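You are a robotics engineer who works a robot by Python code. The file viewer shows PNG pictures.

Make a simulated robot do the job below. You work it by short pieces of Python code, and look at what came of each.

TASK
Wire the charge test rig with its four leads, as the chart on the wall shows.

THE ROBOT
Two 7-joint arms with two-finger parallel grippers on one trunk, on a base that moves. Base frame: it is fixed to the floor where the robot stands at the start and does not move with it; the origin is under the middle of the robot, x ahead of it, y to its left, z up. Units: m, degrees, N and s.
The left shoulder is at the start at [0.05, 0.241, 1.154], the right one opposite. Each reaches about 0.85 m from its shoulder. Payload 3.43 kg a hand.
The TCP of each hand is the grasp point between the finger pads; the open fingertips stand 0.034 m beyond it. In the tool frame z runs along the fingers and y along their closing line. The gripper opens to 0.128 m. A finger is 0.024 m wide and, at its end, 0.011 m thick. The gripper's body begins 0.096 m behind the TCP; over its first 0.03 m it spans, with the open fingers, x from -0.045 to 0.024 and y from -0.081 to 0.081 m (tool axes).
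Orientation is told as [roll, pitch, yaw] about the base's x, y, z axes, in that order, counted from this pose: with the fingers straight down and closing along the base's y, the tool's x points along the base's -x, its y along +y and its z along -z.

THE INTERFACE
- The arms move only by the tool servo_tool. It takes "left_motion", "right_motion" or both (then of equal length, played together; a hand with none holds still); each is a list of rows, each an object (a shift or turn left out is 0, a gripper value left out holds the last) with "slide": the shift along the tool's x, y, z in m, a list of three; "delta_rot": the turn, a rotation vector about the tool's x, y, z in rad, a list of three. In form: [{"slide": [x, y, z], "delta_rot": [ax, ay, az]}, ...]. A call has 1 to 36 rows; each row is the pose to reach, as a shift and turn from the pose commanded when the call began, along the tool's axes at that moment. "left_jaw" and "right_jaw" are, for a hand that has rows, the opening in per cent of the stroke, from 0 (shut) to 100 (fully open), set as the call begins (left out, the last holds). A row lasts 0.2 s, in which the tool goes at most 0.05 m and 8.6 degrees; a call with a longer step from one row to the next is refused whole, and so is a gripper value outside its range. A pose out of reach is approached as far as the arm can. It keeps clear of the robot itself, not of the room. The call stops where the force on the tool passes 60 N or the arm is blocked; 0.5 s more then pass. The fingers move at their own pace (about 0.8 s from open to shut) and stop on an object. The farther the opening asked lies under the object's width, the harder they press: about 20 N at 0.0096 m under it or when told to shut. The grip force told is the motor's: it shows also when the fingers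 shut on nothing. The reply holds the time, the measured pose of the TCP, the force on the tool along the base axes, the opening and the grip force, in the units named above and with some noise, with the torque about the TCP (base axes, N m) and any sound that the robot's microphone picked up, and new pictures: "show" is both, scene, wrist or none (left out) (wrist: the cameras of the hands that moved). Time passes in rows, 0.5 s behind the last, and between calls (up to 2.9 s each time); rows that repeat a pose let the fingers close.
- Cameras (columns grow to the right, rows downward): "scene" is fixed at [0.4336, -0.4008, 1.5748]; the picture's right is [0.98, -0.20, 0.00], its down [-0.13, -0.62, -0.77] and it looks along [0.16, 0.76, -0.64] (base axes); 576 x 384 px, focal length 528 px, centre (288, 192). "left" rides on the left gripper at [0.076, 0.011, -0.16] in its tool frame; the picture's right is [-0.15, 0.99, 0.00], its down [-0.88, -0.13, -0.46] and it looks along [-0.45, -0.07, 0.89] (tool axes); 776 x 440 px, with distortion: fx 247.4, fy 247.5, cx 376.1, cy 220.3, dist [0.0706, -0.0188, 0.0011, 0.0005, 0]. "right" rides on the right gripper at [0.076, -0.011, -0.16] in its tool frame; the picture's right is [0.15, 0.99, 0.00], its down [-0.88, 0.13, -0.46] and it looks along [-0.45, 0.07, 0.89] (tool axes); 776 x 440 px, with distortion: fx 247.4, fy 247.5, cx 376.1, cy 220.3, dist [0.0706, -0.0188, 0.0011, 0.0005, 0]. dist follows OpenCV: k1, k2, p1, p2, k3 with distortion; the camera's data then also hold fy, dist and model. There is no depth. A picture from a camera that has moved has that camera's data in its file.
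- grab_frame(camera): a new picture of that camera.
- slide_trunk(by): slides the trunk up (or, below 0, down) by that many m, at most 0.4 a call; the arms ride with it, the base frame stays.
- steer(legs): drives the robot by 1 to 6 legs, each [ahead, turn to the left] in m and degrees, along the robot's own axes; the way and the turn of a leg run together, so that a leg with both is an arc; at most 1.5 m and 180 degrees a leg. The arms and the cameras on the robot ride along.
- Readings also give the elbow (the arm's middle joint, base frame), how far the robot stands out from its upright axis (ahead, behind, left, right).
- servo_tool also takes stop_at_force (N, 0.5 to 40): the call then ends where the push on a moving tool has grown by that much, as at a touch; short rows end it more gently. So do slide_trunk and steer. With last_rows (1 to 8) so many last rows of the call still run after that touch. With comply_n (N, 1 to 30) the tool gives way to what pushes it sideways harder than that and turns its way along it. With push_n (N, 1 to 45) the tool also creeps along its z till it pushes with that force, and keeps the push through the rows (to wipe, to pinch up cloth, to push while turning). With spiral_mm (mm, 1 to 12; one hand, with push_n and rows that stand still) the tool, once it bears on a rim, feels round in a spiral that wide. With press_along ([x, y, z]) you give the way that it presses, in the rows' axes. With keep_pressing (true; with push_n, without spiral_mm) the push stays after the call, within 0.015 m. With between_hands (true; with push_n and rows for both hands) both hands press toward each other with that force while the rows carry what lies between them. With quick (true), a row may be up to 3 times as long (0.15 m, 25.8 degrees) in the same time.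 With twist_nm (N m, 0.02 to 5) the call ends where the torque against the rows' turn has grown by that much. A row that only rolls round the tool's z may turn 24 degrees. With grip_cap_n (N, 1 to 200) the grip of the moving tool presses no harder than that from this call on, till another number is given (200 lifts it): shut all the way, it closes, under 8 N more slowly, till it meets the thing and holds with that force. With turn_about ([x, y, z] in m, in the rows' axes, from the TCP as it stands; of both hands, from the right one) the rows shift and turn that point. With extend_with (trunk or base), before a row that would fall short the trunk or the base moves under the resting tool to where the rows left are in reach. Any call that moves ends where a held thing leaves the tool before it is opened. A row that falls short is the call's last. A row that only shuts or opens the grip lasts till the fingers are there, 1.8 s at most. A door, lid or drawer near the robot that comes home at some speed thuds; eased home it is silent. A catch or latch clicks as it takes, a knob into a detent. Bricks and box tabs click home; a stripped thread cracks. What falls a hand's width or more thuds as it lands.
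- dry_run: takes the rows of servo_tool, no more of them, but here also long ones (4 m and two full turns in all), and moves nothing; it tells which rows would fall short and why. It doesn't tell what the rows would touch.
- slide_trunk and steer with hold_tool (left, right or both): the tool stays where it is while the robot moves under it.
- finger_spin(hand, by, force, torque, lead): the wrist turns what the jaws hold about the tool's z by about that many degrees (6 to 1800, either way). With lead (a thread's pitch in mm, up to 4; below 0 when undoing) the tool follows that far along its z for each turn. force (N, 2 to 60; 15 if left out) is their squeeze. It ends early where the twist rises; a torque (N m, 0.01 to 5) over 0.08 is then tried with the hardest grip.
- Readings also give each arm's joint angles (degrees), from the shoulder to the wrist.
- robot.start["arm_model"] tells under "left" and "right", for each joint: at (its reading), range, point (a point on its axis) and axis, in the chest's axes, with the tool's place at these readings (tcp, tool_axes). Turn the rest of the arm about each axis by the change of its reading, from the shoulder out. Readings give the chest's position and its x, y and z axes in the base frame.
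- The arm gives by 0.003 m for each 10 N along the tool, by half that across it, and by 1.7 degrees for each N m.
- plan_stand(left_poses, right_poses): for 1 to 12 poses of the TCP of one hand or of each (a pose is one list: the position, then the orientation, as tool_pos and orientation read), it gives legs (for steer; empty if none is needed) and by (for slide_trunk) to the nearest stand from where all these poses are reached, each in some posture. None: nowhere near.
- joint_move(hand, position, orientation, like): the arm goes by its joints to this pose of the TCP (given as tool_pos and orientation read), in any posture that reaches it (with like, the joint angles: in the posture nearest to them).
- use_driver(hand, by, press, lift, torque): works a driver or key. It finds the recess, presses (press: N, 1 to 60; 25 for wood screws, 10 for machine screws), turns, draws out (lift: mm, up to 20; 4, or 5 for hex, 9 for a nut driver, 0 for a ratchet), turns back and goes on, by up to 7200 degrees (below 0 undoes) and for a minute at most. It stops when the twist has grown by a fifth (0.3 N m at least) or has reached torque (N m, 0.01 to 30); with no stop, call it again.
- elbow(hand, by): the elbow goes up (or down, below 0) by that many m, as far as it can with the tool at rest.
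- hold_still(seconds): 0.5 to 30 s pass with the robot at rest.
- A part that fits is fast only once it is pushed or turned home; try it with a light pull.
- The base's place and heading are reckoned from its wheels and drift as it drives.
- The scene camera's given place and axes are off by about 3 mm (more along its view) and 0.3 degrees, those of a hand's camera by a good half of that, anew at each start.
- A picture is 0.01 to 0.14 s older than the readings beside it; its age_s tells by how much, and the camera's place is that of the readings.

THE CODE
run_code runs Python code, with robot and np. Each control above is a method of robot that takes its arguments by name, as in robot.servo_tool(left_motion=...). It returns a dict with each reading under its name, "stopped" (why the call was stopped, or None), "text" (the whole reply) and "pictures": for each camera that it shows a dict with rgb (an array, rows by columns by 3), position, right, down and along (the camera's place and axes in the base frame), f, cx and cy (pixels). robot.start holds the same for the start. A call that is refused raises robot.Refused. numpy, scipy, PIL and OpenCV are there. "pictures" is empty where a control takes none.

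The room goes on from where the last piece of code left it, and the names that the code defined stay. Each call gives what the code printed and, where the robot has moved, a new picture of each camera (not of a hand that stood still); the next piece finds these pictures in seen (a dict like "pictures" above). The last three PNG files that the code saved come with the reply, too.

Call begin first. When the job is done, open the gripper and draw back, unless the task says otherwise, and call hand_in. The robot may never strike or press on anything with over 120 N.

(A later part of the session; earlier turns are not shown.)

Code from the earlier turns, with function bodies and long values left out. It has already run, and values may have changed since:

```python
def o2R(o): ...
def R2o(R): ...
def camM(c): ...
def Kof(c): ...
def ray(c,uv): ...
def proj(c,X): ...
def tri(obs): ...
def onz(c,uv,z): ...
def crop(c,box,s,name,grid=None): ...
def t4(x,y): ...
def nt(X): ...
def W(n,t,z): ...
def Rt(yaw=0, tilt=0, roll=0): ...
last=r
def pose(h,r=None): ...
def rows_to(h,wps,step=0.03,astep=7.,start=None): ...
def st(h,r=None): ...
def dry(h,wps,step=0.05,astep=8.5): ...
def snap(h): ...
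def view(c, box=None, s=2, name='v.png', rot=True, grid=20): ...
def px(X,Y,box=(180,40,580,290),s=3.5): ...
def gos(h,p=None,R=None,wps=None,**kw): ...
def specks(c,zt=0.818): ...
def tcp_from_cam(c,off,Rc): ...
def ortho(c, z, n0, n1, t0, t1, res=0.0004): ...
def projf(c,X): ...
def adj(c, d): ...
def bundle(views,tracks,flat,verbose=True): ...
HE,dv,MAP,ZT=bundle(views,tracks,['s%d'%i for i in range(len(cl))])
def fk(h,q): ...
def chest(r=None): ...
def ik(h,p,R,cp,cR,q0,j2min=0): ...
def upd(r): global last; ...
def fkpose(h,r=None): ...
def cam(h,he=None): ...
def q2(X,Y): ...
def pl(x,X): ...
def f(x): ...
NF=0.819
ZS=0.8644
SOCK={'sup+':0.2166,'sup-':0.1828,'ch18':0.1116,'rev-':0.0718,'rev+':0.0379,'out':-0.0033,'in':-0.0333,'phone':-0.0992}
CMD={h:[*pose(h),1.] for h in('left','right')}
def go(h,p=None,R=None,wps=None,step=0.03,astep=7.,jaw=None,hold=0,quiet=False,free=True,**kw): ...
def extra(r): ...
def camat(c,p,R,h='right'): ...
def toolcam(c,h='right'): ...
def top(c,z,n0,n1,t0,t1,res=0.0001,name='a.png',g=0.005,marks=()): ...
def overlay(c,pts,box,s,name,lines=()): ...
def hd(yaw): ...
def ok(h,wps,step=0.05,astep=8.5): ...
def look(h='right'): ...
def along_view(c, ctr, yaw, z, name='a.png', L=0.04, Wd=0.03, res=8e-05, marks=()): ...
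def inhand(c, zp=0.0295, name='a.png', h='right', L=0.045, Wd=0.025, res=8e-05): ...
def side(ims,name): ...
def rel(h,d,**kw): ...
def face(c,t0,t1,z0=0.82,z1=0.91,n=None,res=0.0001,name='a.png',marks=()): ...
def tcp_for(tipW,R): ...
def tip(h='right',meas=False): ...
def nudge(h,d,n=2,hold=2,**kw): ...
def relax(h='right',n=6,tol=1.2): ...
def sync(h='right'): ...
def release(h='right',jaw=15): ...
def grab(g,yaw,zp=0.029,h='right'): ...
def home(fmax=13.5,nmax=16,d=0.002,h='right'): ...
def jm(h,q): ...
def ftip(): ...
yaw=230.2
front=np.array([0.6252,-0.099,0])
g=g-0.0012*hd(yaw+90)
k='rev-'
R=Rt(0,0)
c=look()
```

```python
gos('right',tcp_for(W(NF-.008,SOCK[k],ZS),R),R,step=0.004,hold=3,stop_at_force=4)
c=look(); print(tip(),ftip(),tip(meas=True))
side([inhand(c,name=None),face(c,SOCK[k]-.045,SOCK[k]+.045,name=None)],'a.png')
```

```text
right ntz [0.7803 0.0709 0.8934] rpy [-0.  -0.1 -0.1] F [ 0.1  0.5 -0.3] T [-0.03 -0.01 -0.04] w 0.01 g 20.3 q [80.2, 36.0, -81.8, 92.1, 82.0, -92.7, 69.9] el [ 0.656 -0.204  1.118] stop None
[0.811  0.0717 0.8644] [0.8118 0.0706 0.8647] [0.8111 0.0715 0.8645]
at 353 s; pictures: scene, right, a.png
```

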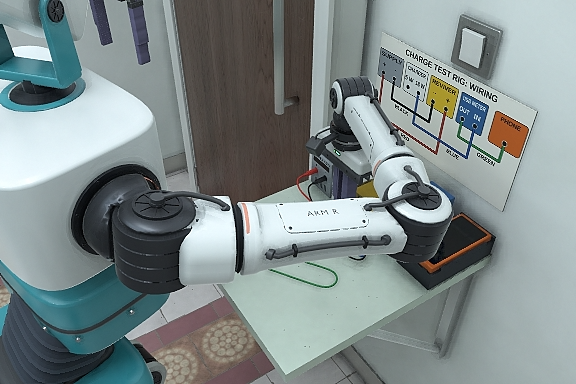

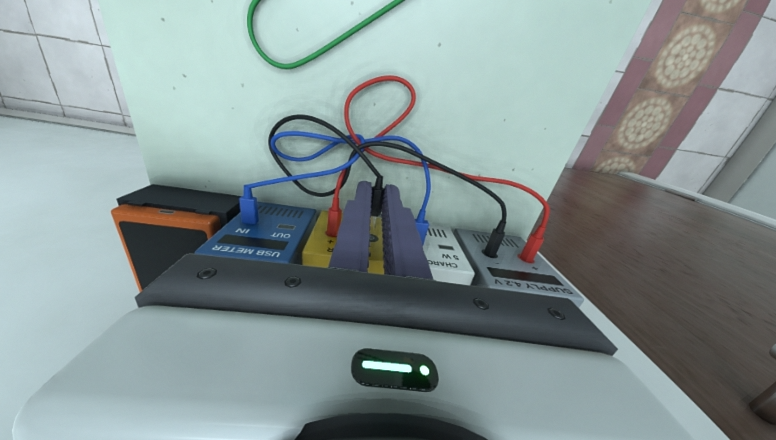

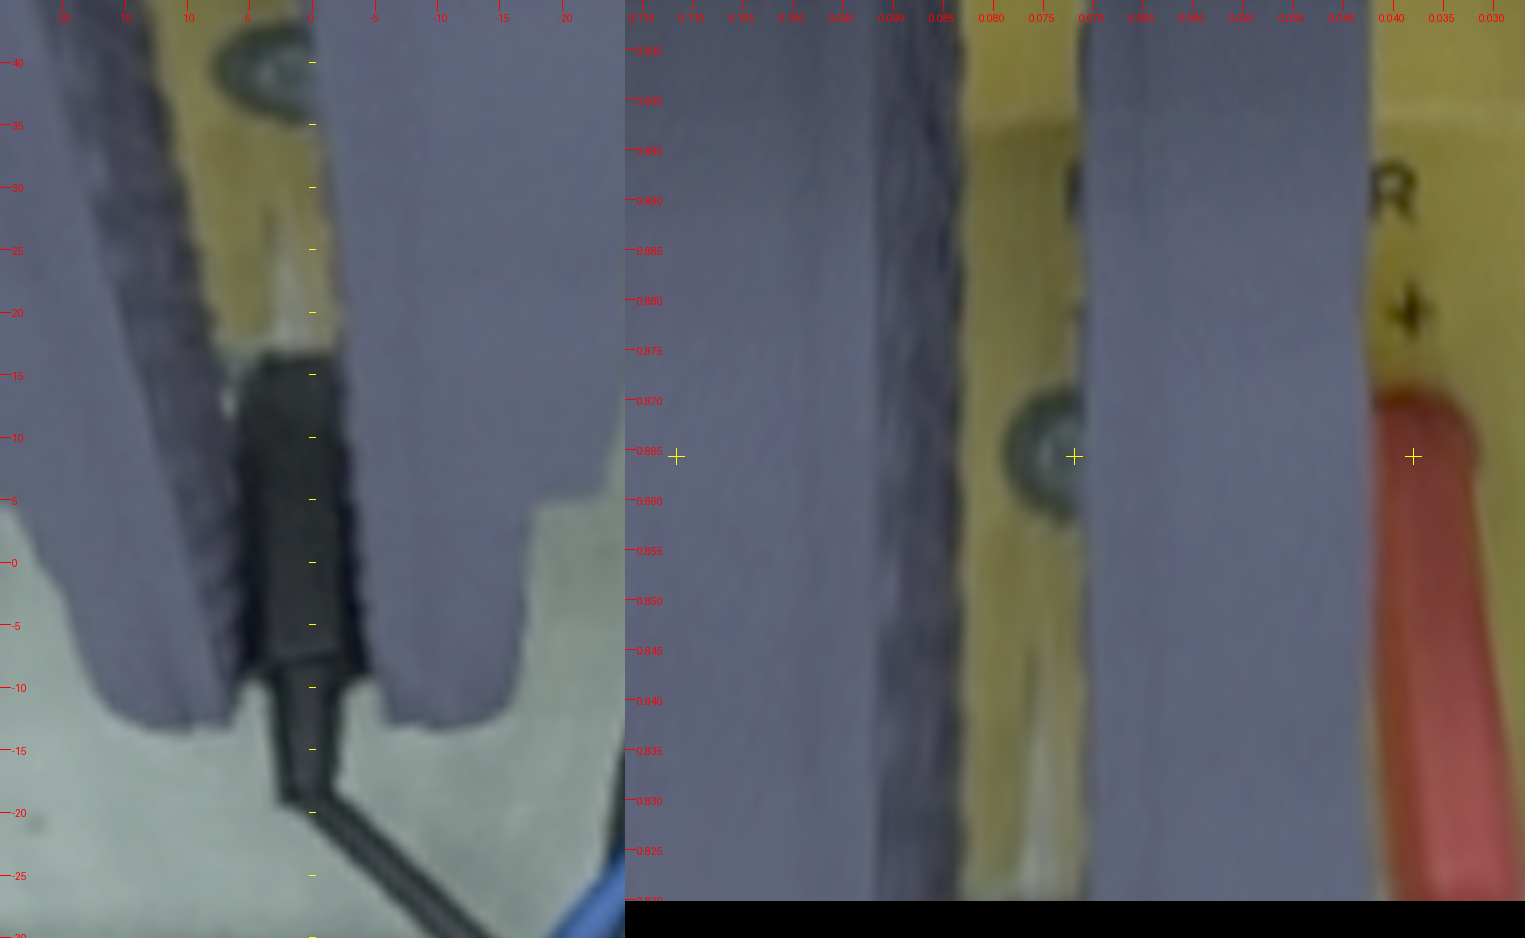

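```python
go('right',tcp_for(W(NF-.004,SOCK[k],ZS+.0002),R),R,step=0.003,hold=2); print(tip(),ftip())
r=rel('right',(0.012,0,0),step=0.0006,stop_at_force=4); print(tip(meas=True),ftip())
if (tip(meas=True)[0]+ftip()[0])/2>NF+.0018: home(fmax=14,d=0.0018)
c=look(); inhand(c,name='a.png'); print(tip(meas=True),ftip())
```

```text
right ntz [0.7837 0.0694 0.8944] rpy [-0.  -0.1 -0.1] F [ 0.5 -0.1 -0.1] T [0.02 0.03 0.01] w 0.01 g 19.4 q [80.3, 35.7, -81.7, 91.1, 82.1, -92.8, 69.2] el [ 0.66  -0.202  1.122] stop None
[0.8149 0.0714 0.8648] [0.8153 0.0706 0.8653]
right ntz [0.7944 0.0712 0.8942] rpy [-0.1  0.  -0.2] F [ 0.8  0.2 -0.4] T [ 0.   -0.05 -0.02] w 0.01 g 20.3 q [80.4, 34.7, -81.6, 88.0, 82.0, -92.8, 67.3] el [ 0.66  -0.195  1.12 ] stop stopped in row 19 (right hand): the force on the tool changed by as much as was asked; the commanded pose now lies on the row's line, as far along as the tool got
   >> stopped in row 19 (right hand): the force on the tool changed by as much as was asked; the commanded pose now lies on the row's line, as far along as the tool got
[0.8251 0.0717 0.8652] [0.8265 0.0704 0.8645]
fk [0.7959 0.0704 0.8934] meas [0.7945 0.0714 0.8943] F [-1.3 -2.4  0.4] T [-0.05  0.09 -0.07] w 0.01
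fk [0.7978 0.0707 0.8944] meas [0.7958 0.0722 0.8936] F [-2.4 -2.3  0.9] T [-0.04  0.06 -0.08] w 0.01
fk [0.7983 0.0704 0.8935] meas [0.7984 0.0705 0.8935] F [-3.5 -0.2  1.3] T [ 0.04  0.09 -0.05] w 0.01
fk [0.7993 0.0708 0.894 ] meas [0.799  0.0706 0.8936] F [-4.6 -1.1 -0.8] T [-0.05  0.17 -0.06] w 0.01
fk [0.7999 0.0709 0.8938] meas [0.8002 0.0704 0.8946] F [-7.  -1.9 -0.3] T [-0.07  0.24 -0.08] w 0.01
fk [0.8008 0.0708 0.894 ] meas [0.8006 0.0714 0.8942] F [-10.   -1.7   0.3] T [-0.05  0.27 -0.03] w 0.01
fk [0.8023 0.0711 0.8936] meas [0.8024 0.071  0.8938] F [-7.8 -2.3  0.9] T [-0.09  0.2  -0.09] w 0.01
fk [0.8038 0.0712 0.8933] meas [0.8028 0.0715 0.8936] F [-7.1 -1.6  1.2] T [-0.08  0.25 -0.04] w 0.01
   >> heard: snap
fk [0.8043 0.071  0.8937] meas [0.8031 0.0715 0.8937] F [-12.5  -1.6   1.1] T [-0.05  0.28 -0.08] w 0.01
fk [0.8047 0.0707 0.8937] meas [0.8032 0.0715 0.8938] F [-13.7  -0.9   1.1] T [-0.04  0.31 -0.05] w 0.01
fk [0.8039 0.0716 0.8941] meas [0.8033 0.0715 0.8938] F [-16.6  -1.2   2.3] T [-0.04  0.38 -0.04] w 0.01
[0.8334 0.0721 0.8642] [0.834  0.0722 0.8644]
at 368 s; pictures: scene, right, a.png
```

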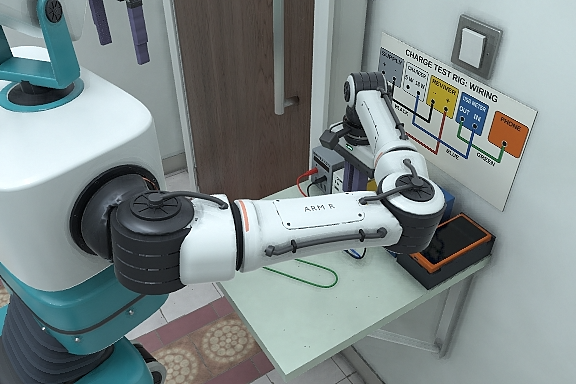

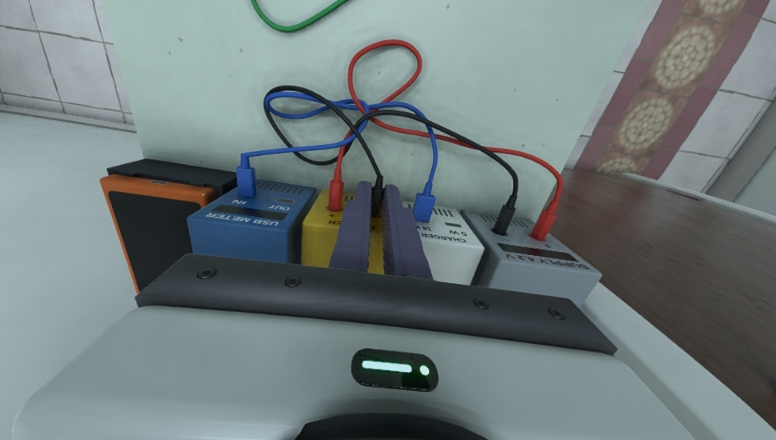

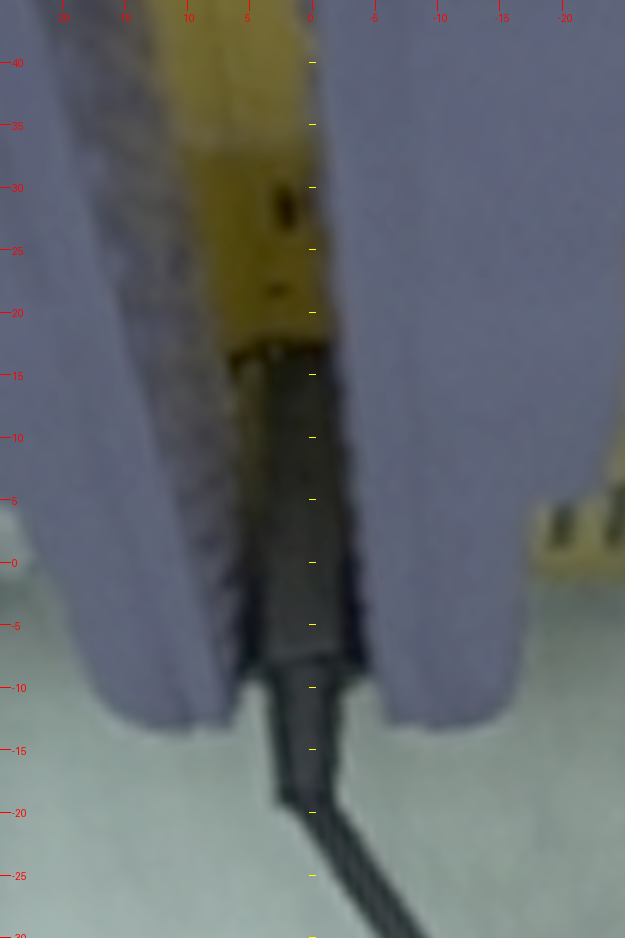

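```python
relax(tol=1.6); release(jaw=14)
gos('right',W(0.66,0.10,0.95),Rt(60,0),jaw=60)
r=upd(robot.elbow(hand='right',by=0.05)); st('right'); sync()
gos('right',W(0.56,0.17,0.92),Rt(123,0),hold=3)
c=look(); top(c,ZT+.0035,0.52,0.64,0.07,0.19,name='a.png')
```

```text
fk [0.8047 0.0707 0.8922] meas [0.803  0.0714 0.8936] F [-7.4  0.8 -2. ] T [-0.    0.21 -0.01] w 0.01
fk [0.8046 0.0709 0.8923] meas [0.8029 0.0716 0.8935] F [-4.2 -1.1 -1.7] T [-0.01  0.14  0.01] w 0.01
fk [0.8043 0.0713 0.8926] meas [0.8028 0.0715 0.8934] F [-2.6  0.6 -1.4] T [0.04 0.08 0.03] w 0.01
fk [0.8044 0.0714 0.8926] meas [0.8028 0.0715 0.8933] F [-0.7  0.6 -0.4] T [-0.02  0.03  0.02] w 0.01
relaxed [-0.9  0.  -0.4]
right ntz [0.8048 0.0714 0.8949] rpy [-0.3 -0.  -0.1] F [ 0.8 -0.6  0.1] T [-0.04 -0.01  0.02] w 0.0184 g 0.0 q [80.4, 33.8, -81.1, 85.5, 81.7, -93.0, 65.4] el [ 0.66  -0.193  1.116] stop None
right ntz [0.773  0.0692 0.9444] rpy [-0.3 -0.  -0.1] F [-1.  -0.7 -0.3] T [-0.01  0.03 -0.01] w 0.0184 g 0.0 q [83.9, 36.1, -78.0, 93.8, 85.5, -98.8, 71.4] el [ 0.659 -0.206  1.136] stop None
right ntz [0.6604 0.1004 0.9493] rpy [-0.2 -0.3 60.4] F [-0.7  0.5  1. ] T [0.03 0.01 0.02] w 0.0765 g 0.0 q [84.4, 34.7, -78.3, 115.1, 89.1, -99.5, 34.0] el [ 0.662 -0.198  1.135] stop None
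right ntz [0.6602 0.1004 0.9495] rpy [-0.1 -0.3 60.2] F [0.3 0.3 0.4] T [ 0.04  0.03 -0.01] w 0.0765 g 0.0 q [97.0, 35.5, -92.2, 115.1, 95.7, -89.2, 33.7] el [ 0.66  -0.2    1.187] stop None
right ntz [0.5589 0.1705 0.9192] rpy [  0.    0.1 123.1] F [-0.4 -0.7 -0.4] T [ 0.02 -0.04 -0.02] w 0.0765 g 0.1 q [92.9, 18.0, -92.4, 120.2, 91.6, -87.4, -6.5] el [ 0.677 -0.105  1.17 ] stop None
at 385 s; pictures: scene, right, a.png
```

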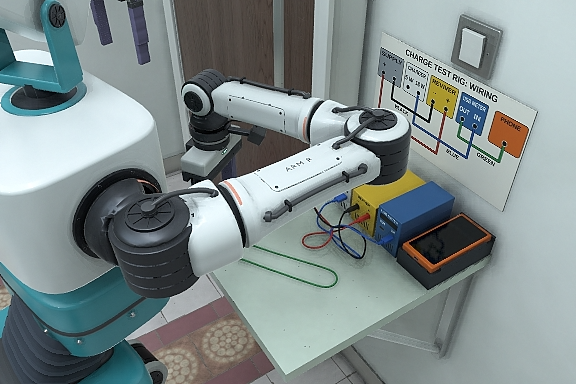

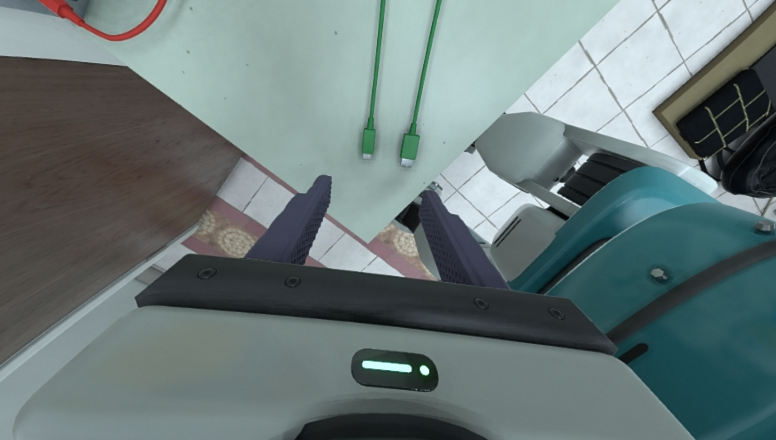

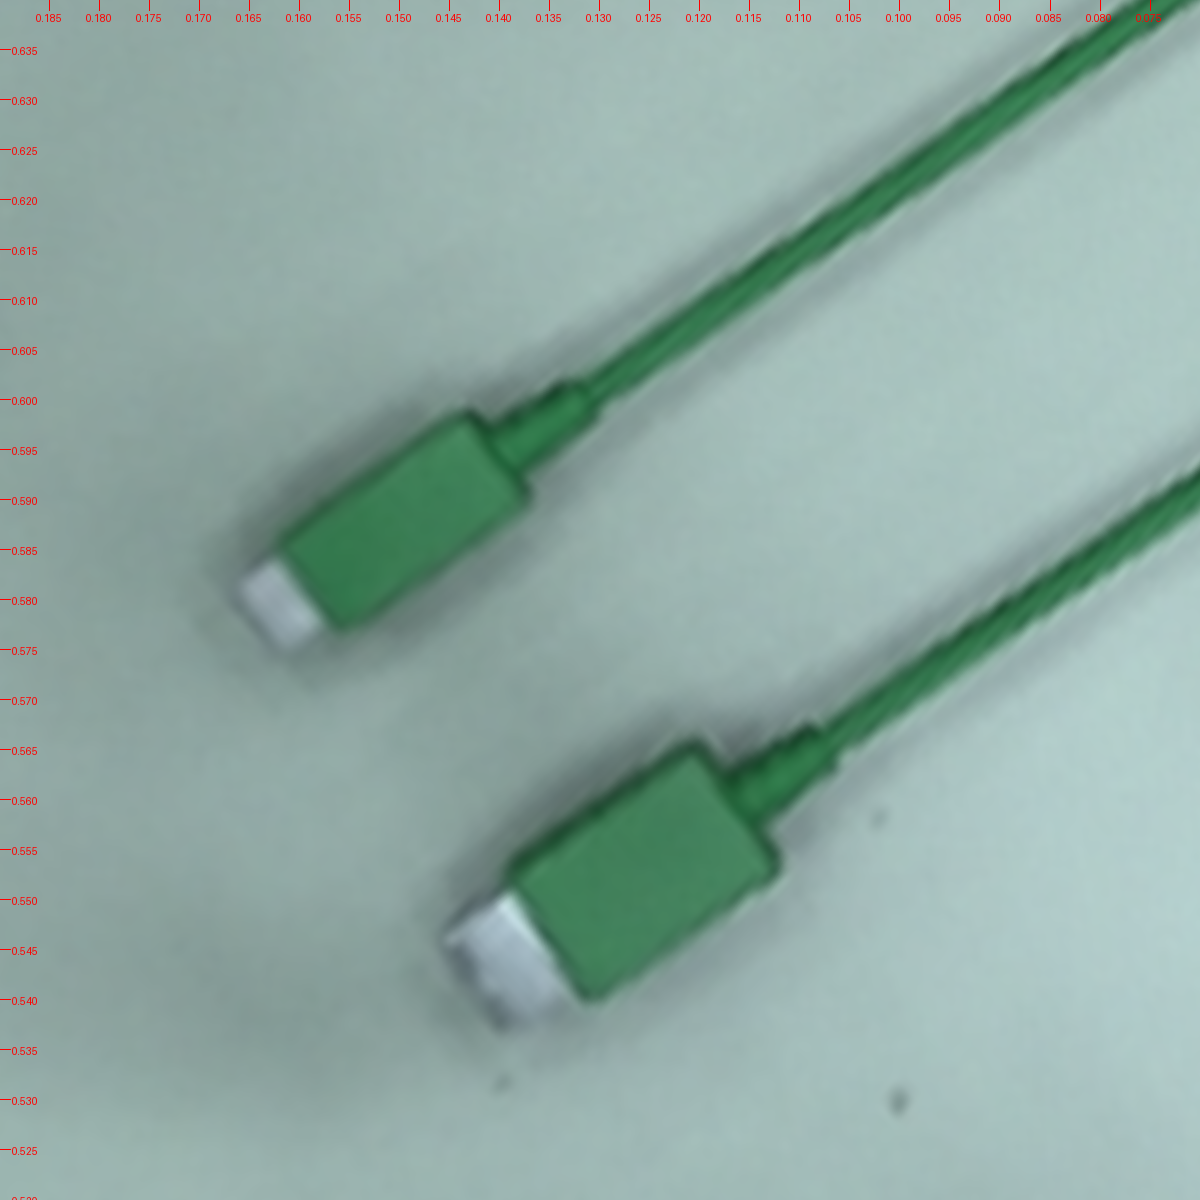

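```python
yaw=125.4; front=np.array([0.5815,0.1583,0]); g=front-0.0168*hd(yaw)
gos('right',wps=[(W(g[0],g[1],0.90),Rt(yaw,0)),(W(g[0],g[1],ZT+.034+.018),None)],jaw=15,hold=3,step=0.012)
c=look(); along_view(c,g,yaw,ZT+.003); print(nt(CMD['right'][0]),g)
```

```text
right ntz [0.5908 0.1449 0.8729] rpy [  0.3  -0.2 125.3] F [0.2 0.6 0.4] T [ 0.02 -0.01 -0.01] w 0.0193 g 0.0 q [89.1, 24.7, -97.8, 119.4, 85.6, -83.1, -15.8] el [ 0.672 -0.14   1.144] stop None
[0.5911 0.1447 0.8719] [0.5912 0.1446 0.    ]
at 387 s; pictures: scene, right, a.png
```

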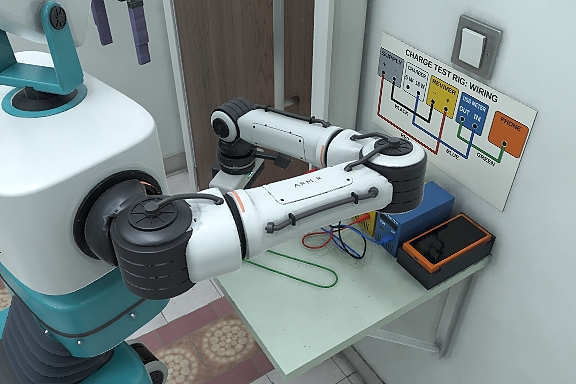

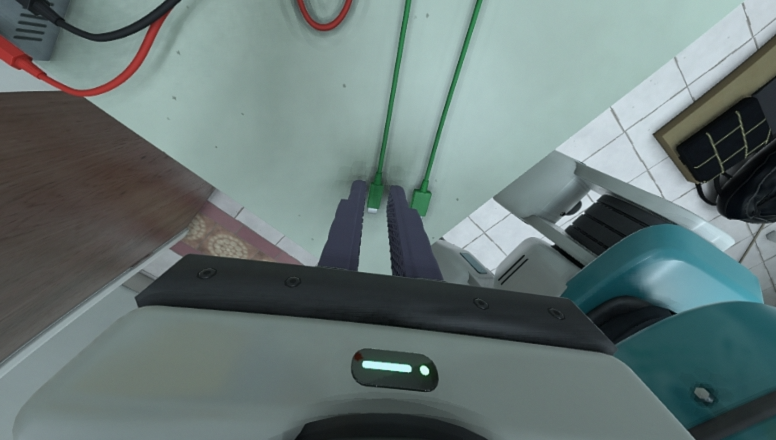

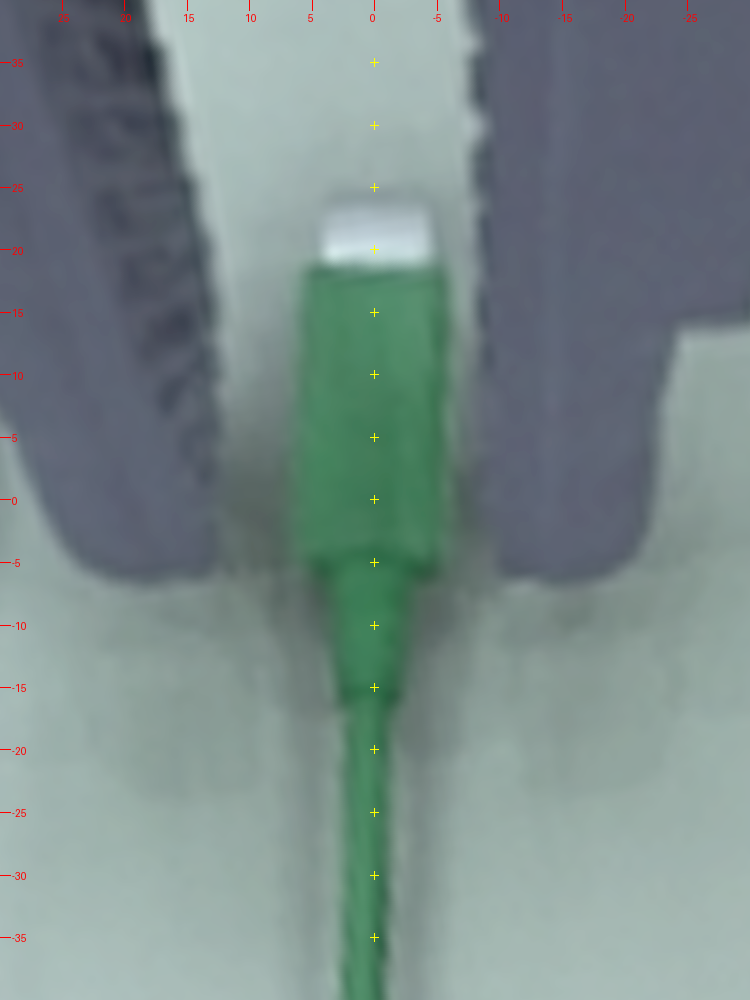

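```python
yaw=124.6
ca,cb=grab(g,yaw,0.031)
```

```text
right ntz [0.5921 0.143  0.8548] rpy [  0.1  -0.2 124.5] F [-0.5 -0.5 -0.1] T [-0.02  0.04 -0.03] w 0.019 g 0.0 q [87.2, 24.6, -99.4, 118.8, 82.9, -81.8, -15.1] el [ 0.675 -0.142  1.135] stop stopped in row 9 (right hand): the force on the tool changed by as much as was asked; the commanded pose now lies on the row's line, as far along as the tool got
[0.5912 0.144  0.8543]
right ntz [0.5921 0.143  0.8548] rpy [  0.1  -0.2 124.5] F [-0.2  0.4  0.1] T [-0.01 -0.01 -0.03] w 0.011 g 19.9 q [87.2, 24.6, -99.4, 118.8, 82.9, -81.8, -15.1] el [ 0.675 -0.142  1.135] stop None
at 393 s; pictures: scene, right, a.png
```

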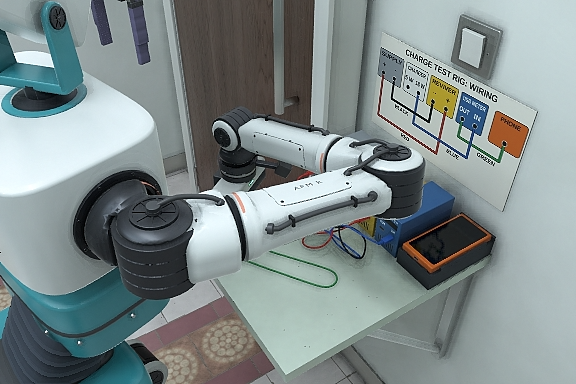

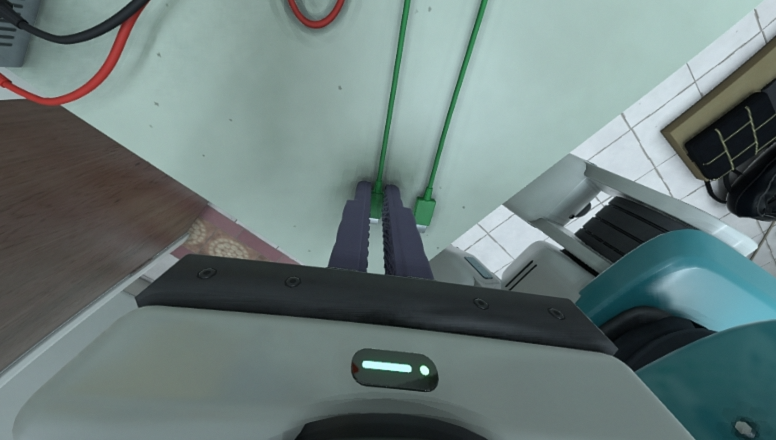

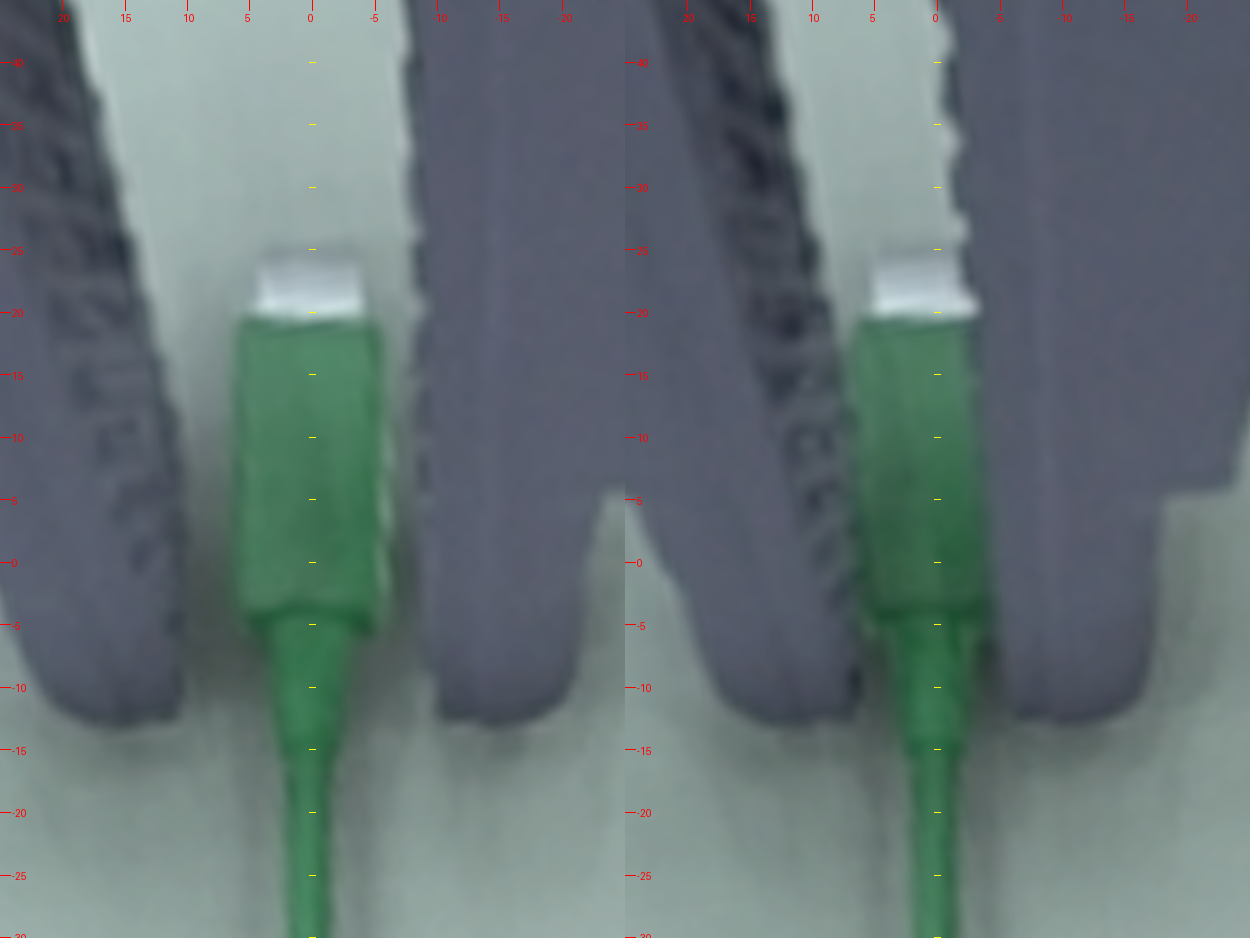

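```python
TIP=np.array([-0.0245,0.0009,0.031]); k='phone'; R=Rt(0,0)
gos('right',wps=[(W(0.605,0.135,0.895),Rt(120,0)),(W(0.68,0.07,0.935),Rt(70,0))],step=0.009,astep=5,stop_at_force=4)
assert not last['stopped']
gos('right',wps=[(W(0.74,-0.03,0.935),Rt(10,0)),(W(0.775,-0.099,0.92),R)],step=0.008,astep=5,hold=1,stop_at_force=4)
c=look(); view(c,(200,0,600,280),3.2,'b.png')
assert not last['stopped']
gos('right',tcp_for(W(NF-.008,SOCK[k]-.0003,ZS),R),R,step=0.005,hold=3)
c=look(); print(tip(),ftip(),tip(meas=True))
side([inhand(c,.031,name=None),face(c,SOCK[k]-.04,SOCK[k]+.05,name=None)],'a.png')
```

```text
right ntz [0.6786 0.0707 0.9339] rpy [-0.3  0.  70.1] F [ 0.   0.  -0.7] T [-0.01  0.02 -0.02] w 0.011 g 19.8 q [96.3, 41.0, -93.0, 115.2, 94.5, -89.0, 18.4] el [ 0.651 -0.229  1.175] stop None
right ntz [ 0.7733 -0.0986  0.9206] rpy [-0.5 -0.1  0. ] F [ 0.1 -0.2  0. ] T [ 0.01 -0.02 -0.01] w 0.011 g 19.7 q [98.2, 63.4, -98.7, 103.7, 92.8, -88.1, 54.4] el [ 0.582 -0.329  1.164] stop None
right ntz [ 0.7874 -0.1002  0.8953] rpy [ 0.2 -0.1  0.2] F [ 0.2 -0.6 -0.8] T [-0.03  0.02 -0.02] w 0.011 g 19.9 q [95.0, 62.3, -99.2, 100.0, 91.6, -84.8, 51.8] el [ 0.589 -0.325  1.156] stop None
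[ 0.8113 -0.0994  0.8644] [ 0.8117 -0.0994  0.8652] [ 0.812  -0.0991  0.8643]
at 410 s; pictures: scene, right, b.png, a.png
```

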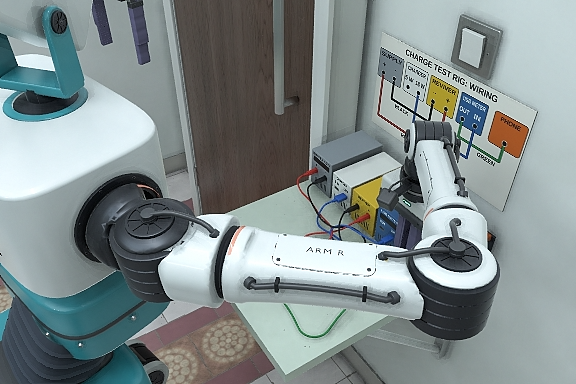

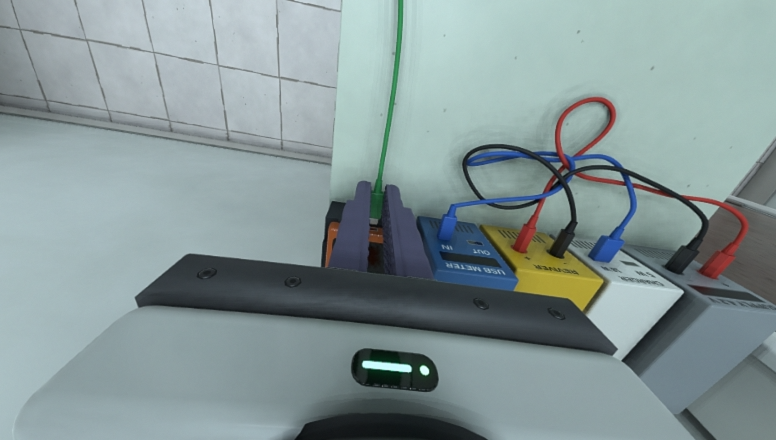

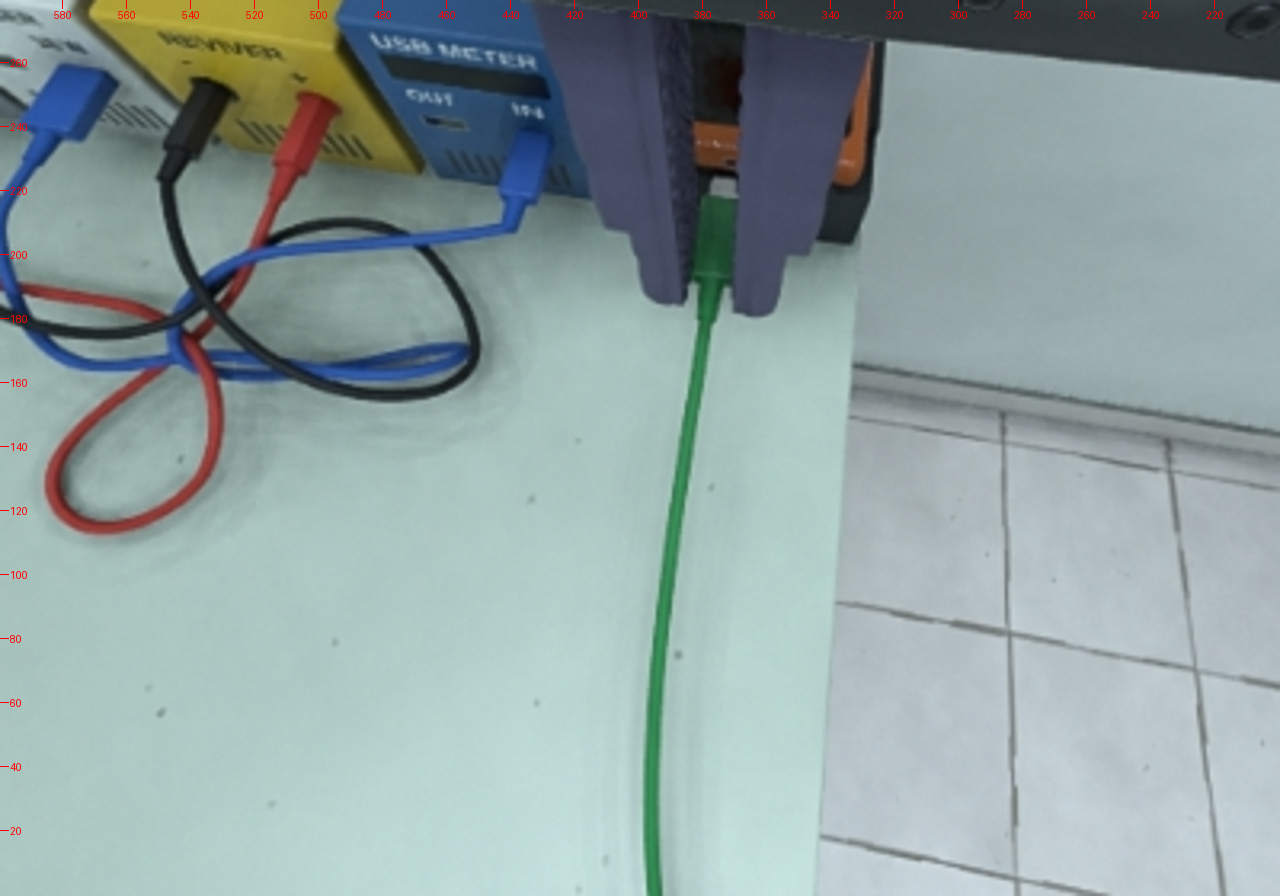

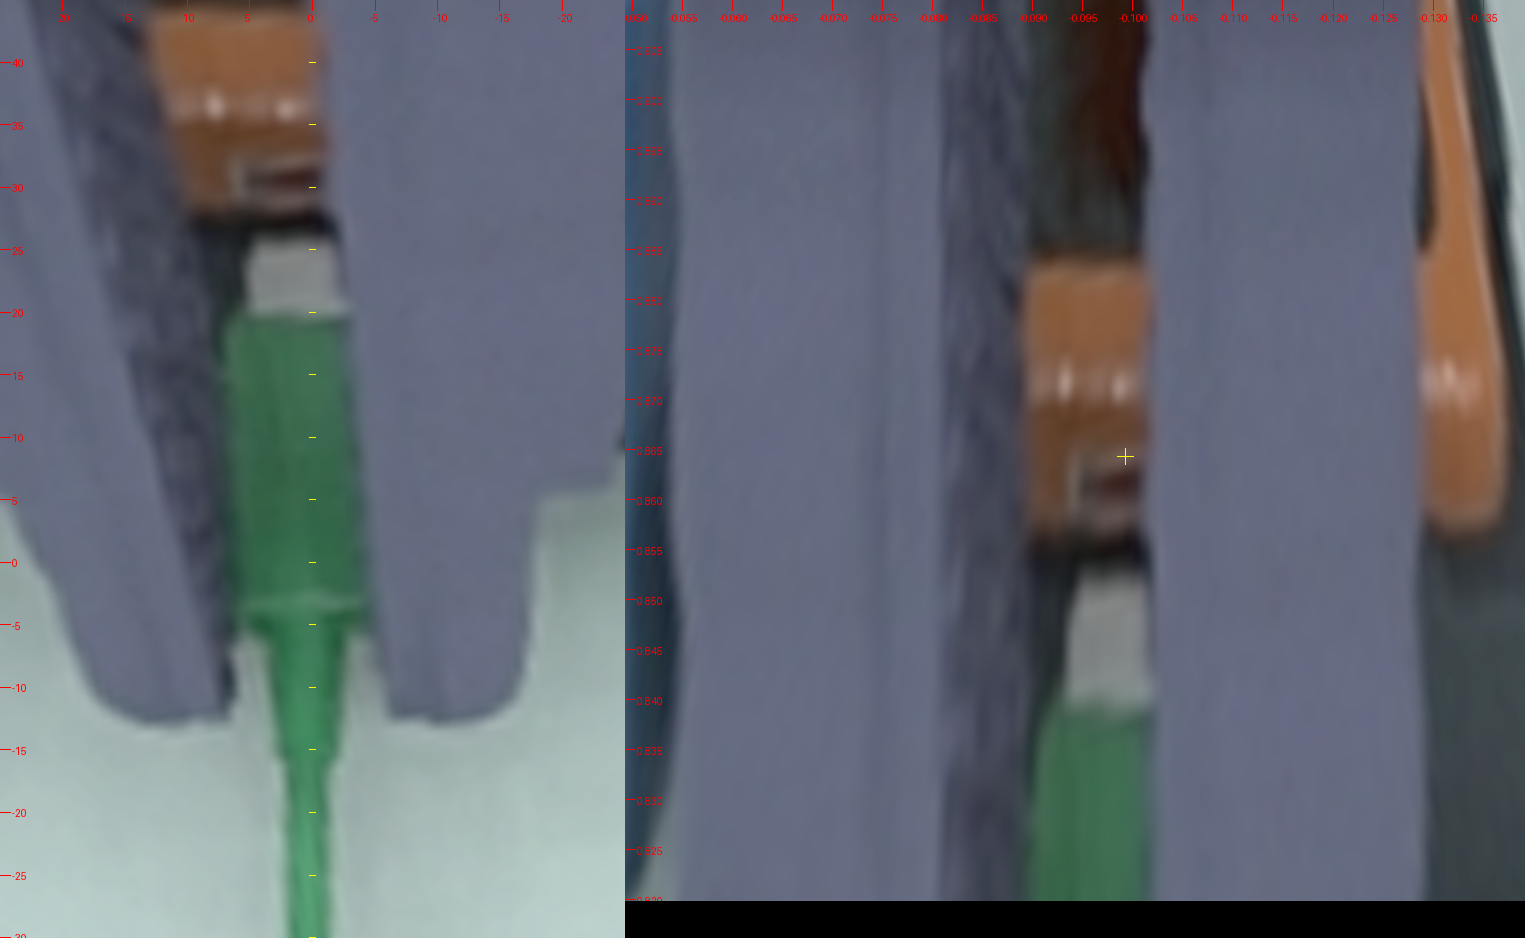

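```python
TIP=np.array([-0.0252,0.001,0.031])
go('right',tcp_for(W(NF-.004,SOCK[k],ZS-.0002),R),R,step=0.003,hold=2); print(tip(),ftip())
c0=look()
r=rel('right',(0.008,0,0),step=0.0005,stop_at_force=3.5); print(tip(meas=True),ftip())
c=look(); side([inhand(c0,.031,name=None),inhand(c,.031,name=None)],'a.png')
```

```text
right ntz [ 0.7898 -0.0989  0.8949] rpy [ 0.2 -0.1  0.2] F [-0.4 -0.8 -0.2] T [ 0.02  0.01 -0.05] w 0.011 g 19.7 q [94.8, 62.0, -99.1, 99.4, 91.6, -84.6, 51.6] el [ 0.588 -0.321  1.157] stop None
[ 0.815  -0.0989  0.8641] [ 0.8149 -0.0986  0.8645]
right ntz [ 0.7936 -0.1     0.8947] rpy [ 0.2 -0.1  0.2] F [-0.7  0.8 -1. ] T [-0.01  0.    0.04] w 0.011 g 20.1 q [94.6, 61.4, -98.8, 98.1, 91.7, -84.8, 50.9] el [ 0.591 -0.321  1.157] stop stopped in row 17 (right hand): the force on the tool changed by as much as was asked; the commanded pose now lies on the row's line, as far along as the tool got
   >> stopped in row 17 (right hand): the force on the tool changed by as much as was asked; the commanded pose now lies on the row's line, as far along as the tool got
[ 0.8189 -0.0988  0.8637] [ 0.8198 -0.0988  0.865 ]
at 415 s; pictures: scene, right, a.png
```

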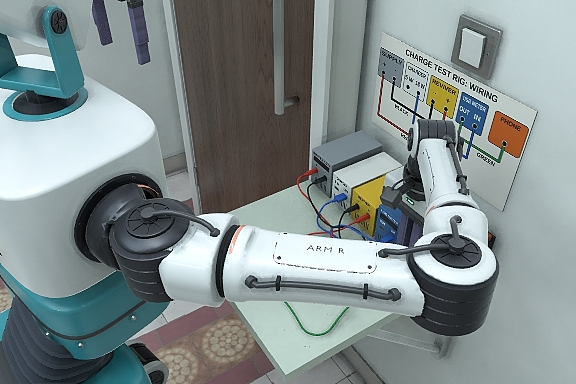

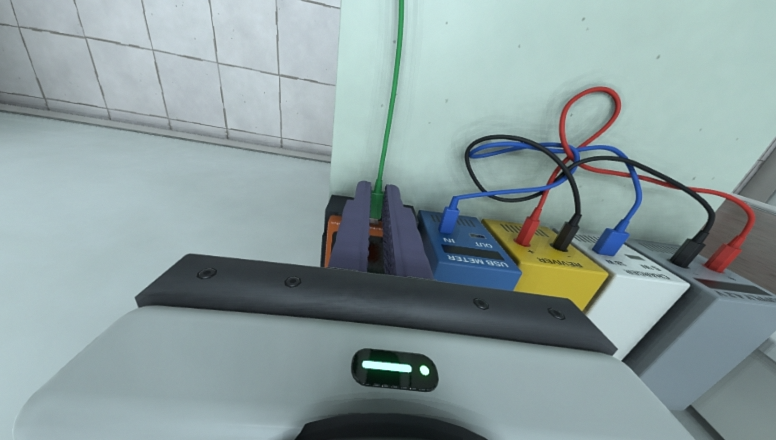

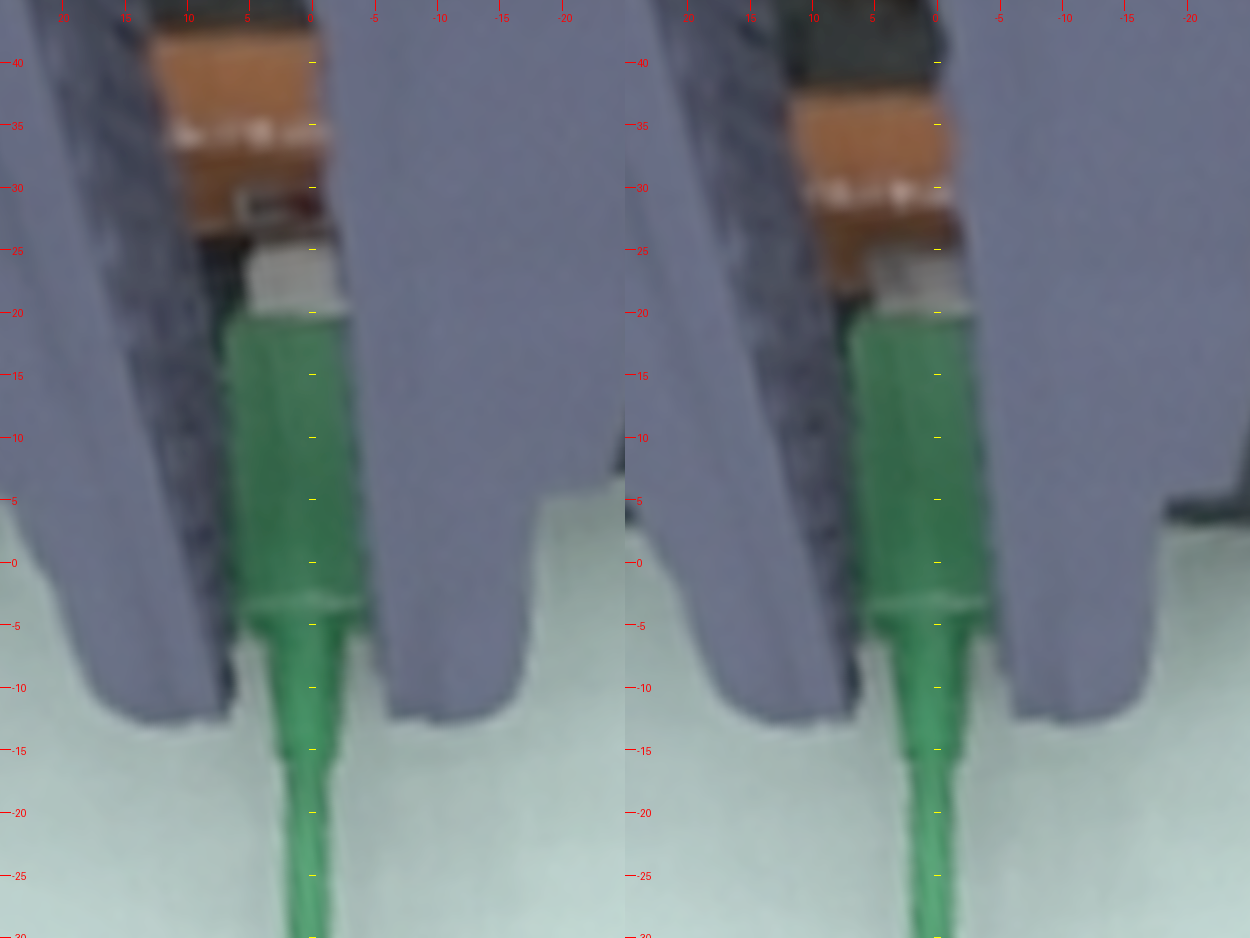

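```python
home(fmax=11,d=0.0015,nmax=12)
c=look(); inhand(c,.031,name='a.png'); print(tip(meas=True),ftip())
```

```text
fk [ 0.7947 -0.1007  0.8963] meas [ 0.7939 -0.1005  0.8952] F [-4.7  0.9 -1.4] T [0.06 0.16 0.03] w 0.011
fk [ 0.7961 -0.0999  0.8964] meas [ 0.7944 -0.1005  0.8952] F [-6.3 -0.2  0.5] T [0.05 0.2  0.05] w 0.011
fk [ 0.7968 -0.0991  0.8961] meas [ 0.7947 -0.1006  0.8952] F [-8.  -0.4  0.3] T [-0.    0.22  0.04] w 0.011
fk [ 0.7966 -0.0993  0.8956] meas [ 0.7972 -0.1002  0.8961] F [-9.1 -0.7  0.8] T [-0.05  0.25 -0.03] w 0.0109
fk [ 0.7997 -0.0997  0.8957] meas [ 0.7997 -0.0997  0.8958] F [-7.9 -2.2  0.9] T [-0.07  0.2  -0.07] w 0.0109
   >> heard: snap
fk [ 0.8008 -0.0993  0.8957] meas [ 0.7988 -0.1     0.8955] F [-10.8  -0.9   1.1] T [-0.01  0.3  -0.04] w 0.0109
fk [ 0.8009 -0.0993  0.8959] meas [ 0.7989 -0.1001  0.8955] F [-12.4  -0.2   1.2] T [-0.01  0.34 -0.02] w 0.0109
[ 0.8236 -0.0989  0.8641] [ 0.8256 -0.0981  0.8645]
at 421 s; pictures: scene, right, a.png
```

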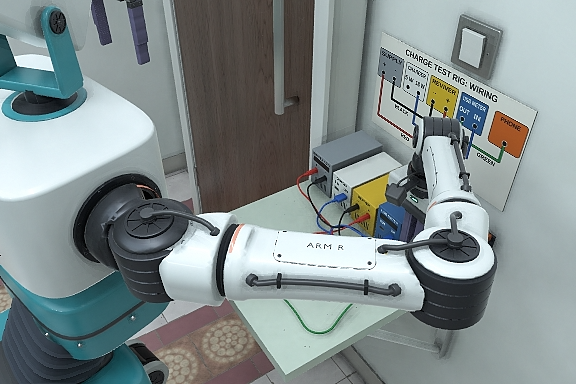

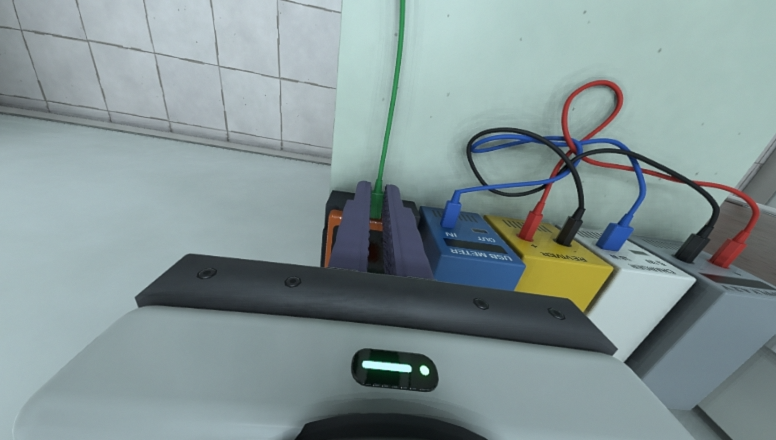

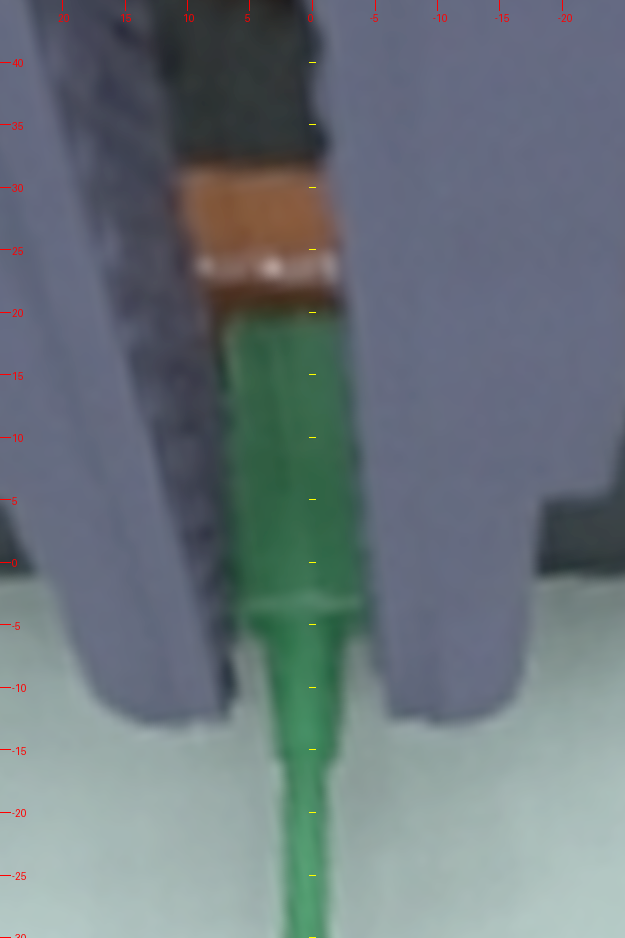

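```python
nudge('right',(0.001,0,0))
relax(tol=1.6); release(jaw=15)
gos('right',W(0.68,0.02,0.96),Rt(20,0),jaw=80,hold=3)
c=look(); view(c,(150,0,600,280),3,'a.png'); top(c,ZT+.004,0.50,0.64,0.03,0.17,res=.00012,name='b.png')
```

```text
fk [ 0.8009 -0.0993  0.8959] meas [ 0.7989 -0.1001  0.8955] F [-11.2  -0.2   1.1] T [0.02 0.32 0.  ] w 0.0109
fk [ 0.8001 -0.0992  0.8956] meas [ 0.7986 -0.1     0.8957] F [-3.8 -0.2 -1.5] T [-0.04  0.1  -0.04] w 0.0109
fk [ 0.7998 -0.0996  0.8959] meas [ 0.7984 -0.1     0.8953] F [-0.5 -0.2 -1.5] T [-0.    0.04 -0.04] w 0.0109
relaxed [ 0.1 -0.  -1.5]
right ntz [ 0.7988 -0.1005  0.8951] rpy [0.2 0.  0. ] F [-0.4 -0.1  1.2] T [ 0.01 -0.02  0.  ] w 0.0188 g 0.0 q [94.3, 60.7, -98.4, 96.8, 91.7, -84.9, 50.3] el [ 0.592 -0.316  1.156] stop None
right ntz [ 0.7702 -0.0987  0.946 ] rpy [0.2 0.  0. ] F [0.2 0.3 0.6] T [ 0.02 -0.03 -0.03] w 0.0188 g 0.1 q [99.0, 64.3, -94.9, 103.9, 94.7, -92.1, 54.0] el [ 0.578 -0.333  1.168] stop None
right ntz [0.6827 0.0199 0.9598] rpy [-0.2  0.3 20.1] F [ 0.  -0.5  0.9] T [ 0.02 -0.02 -0.01] w 0.1025 g 0.0 q [101.0, 50.4, -93.7, 118.5, 98.6, -91.2, 62.3] el [ 0.623 -0.276  1.19 ] stop None
at 432 s; pictures: scene, right, a.png, b.png
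```

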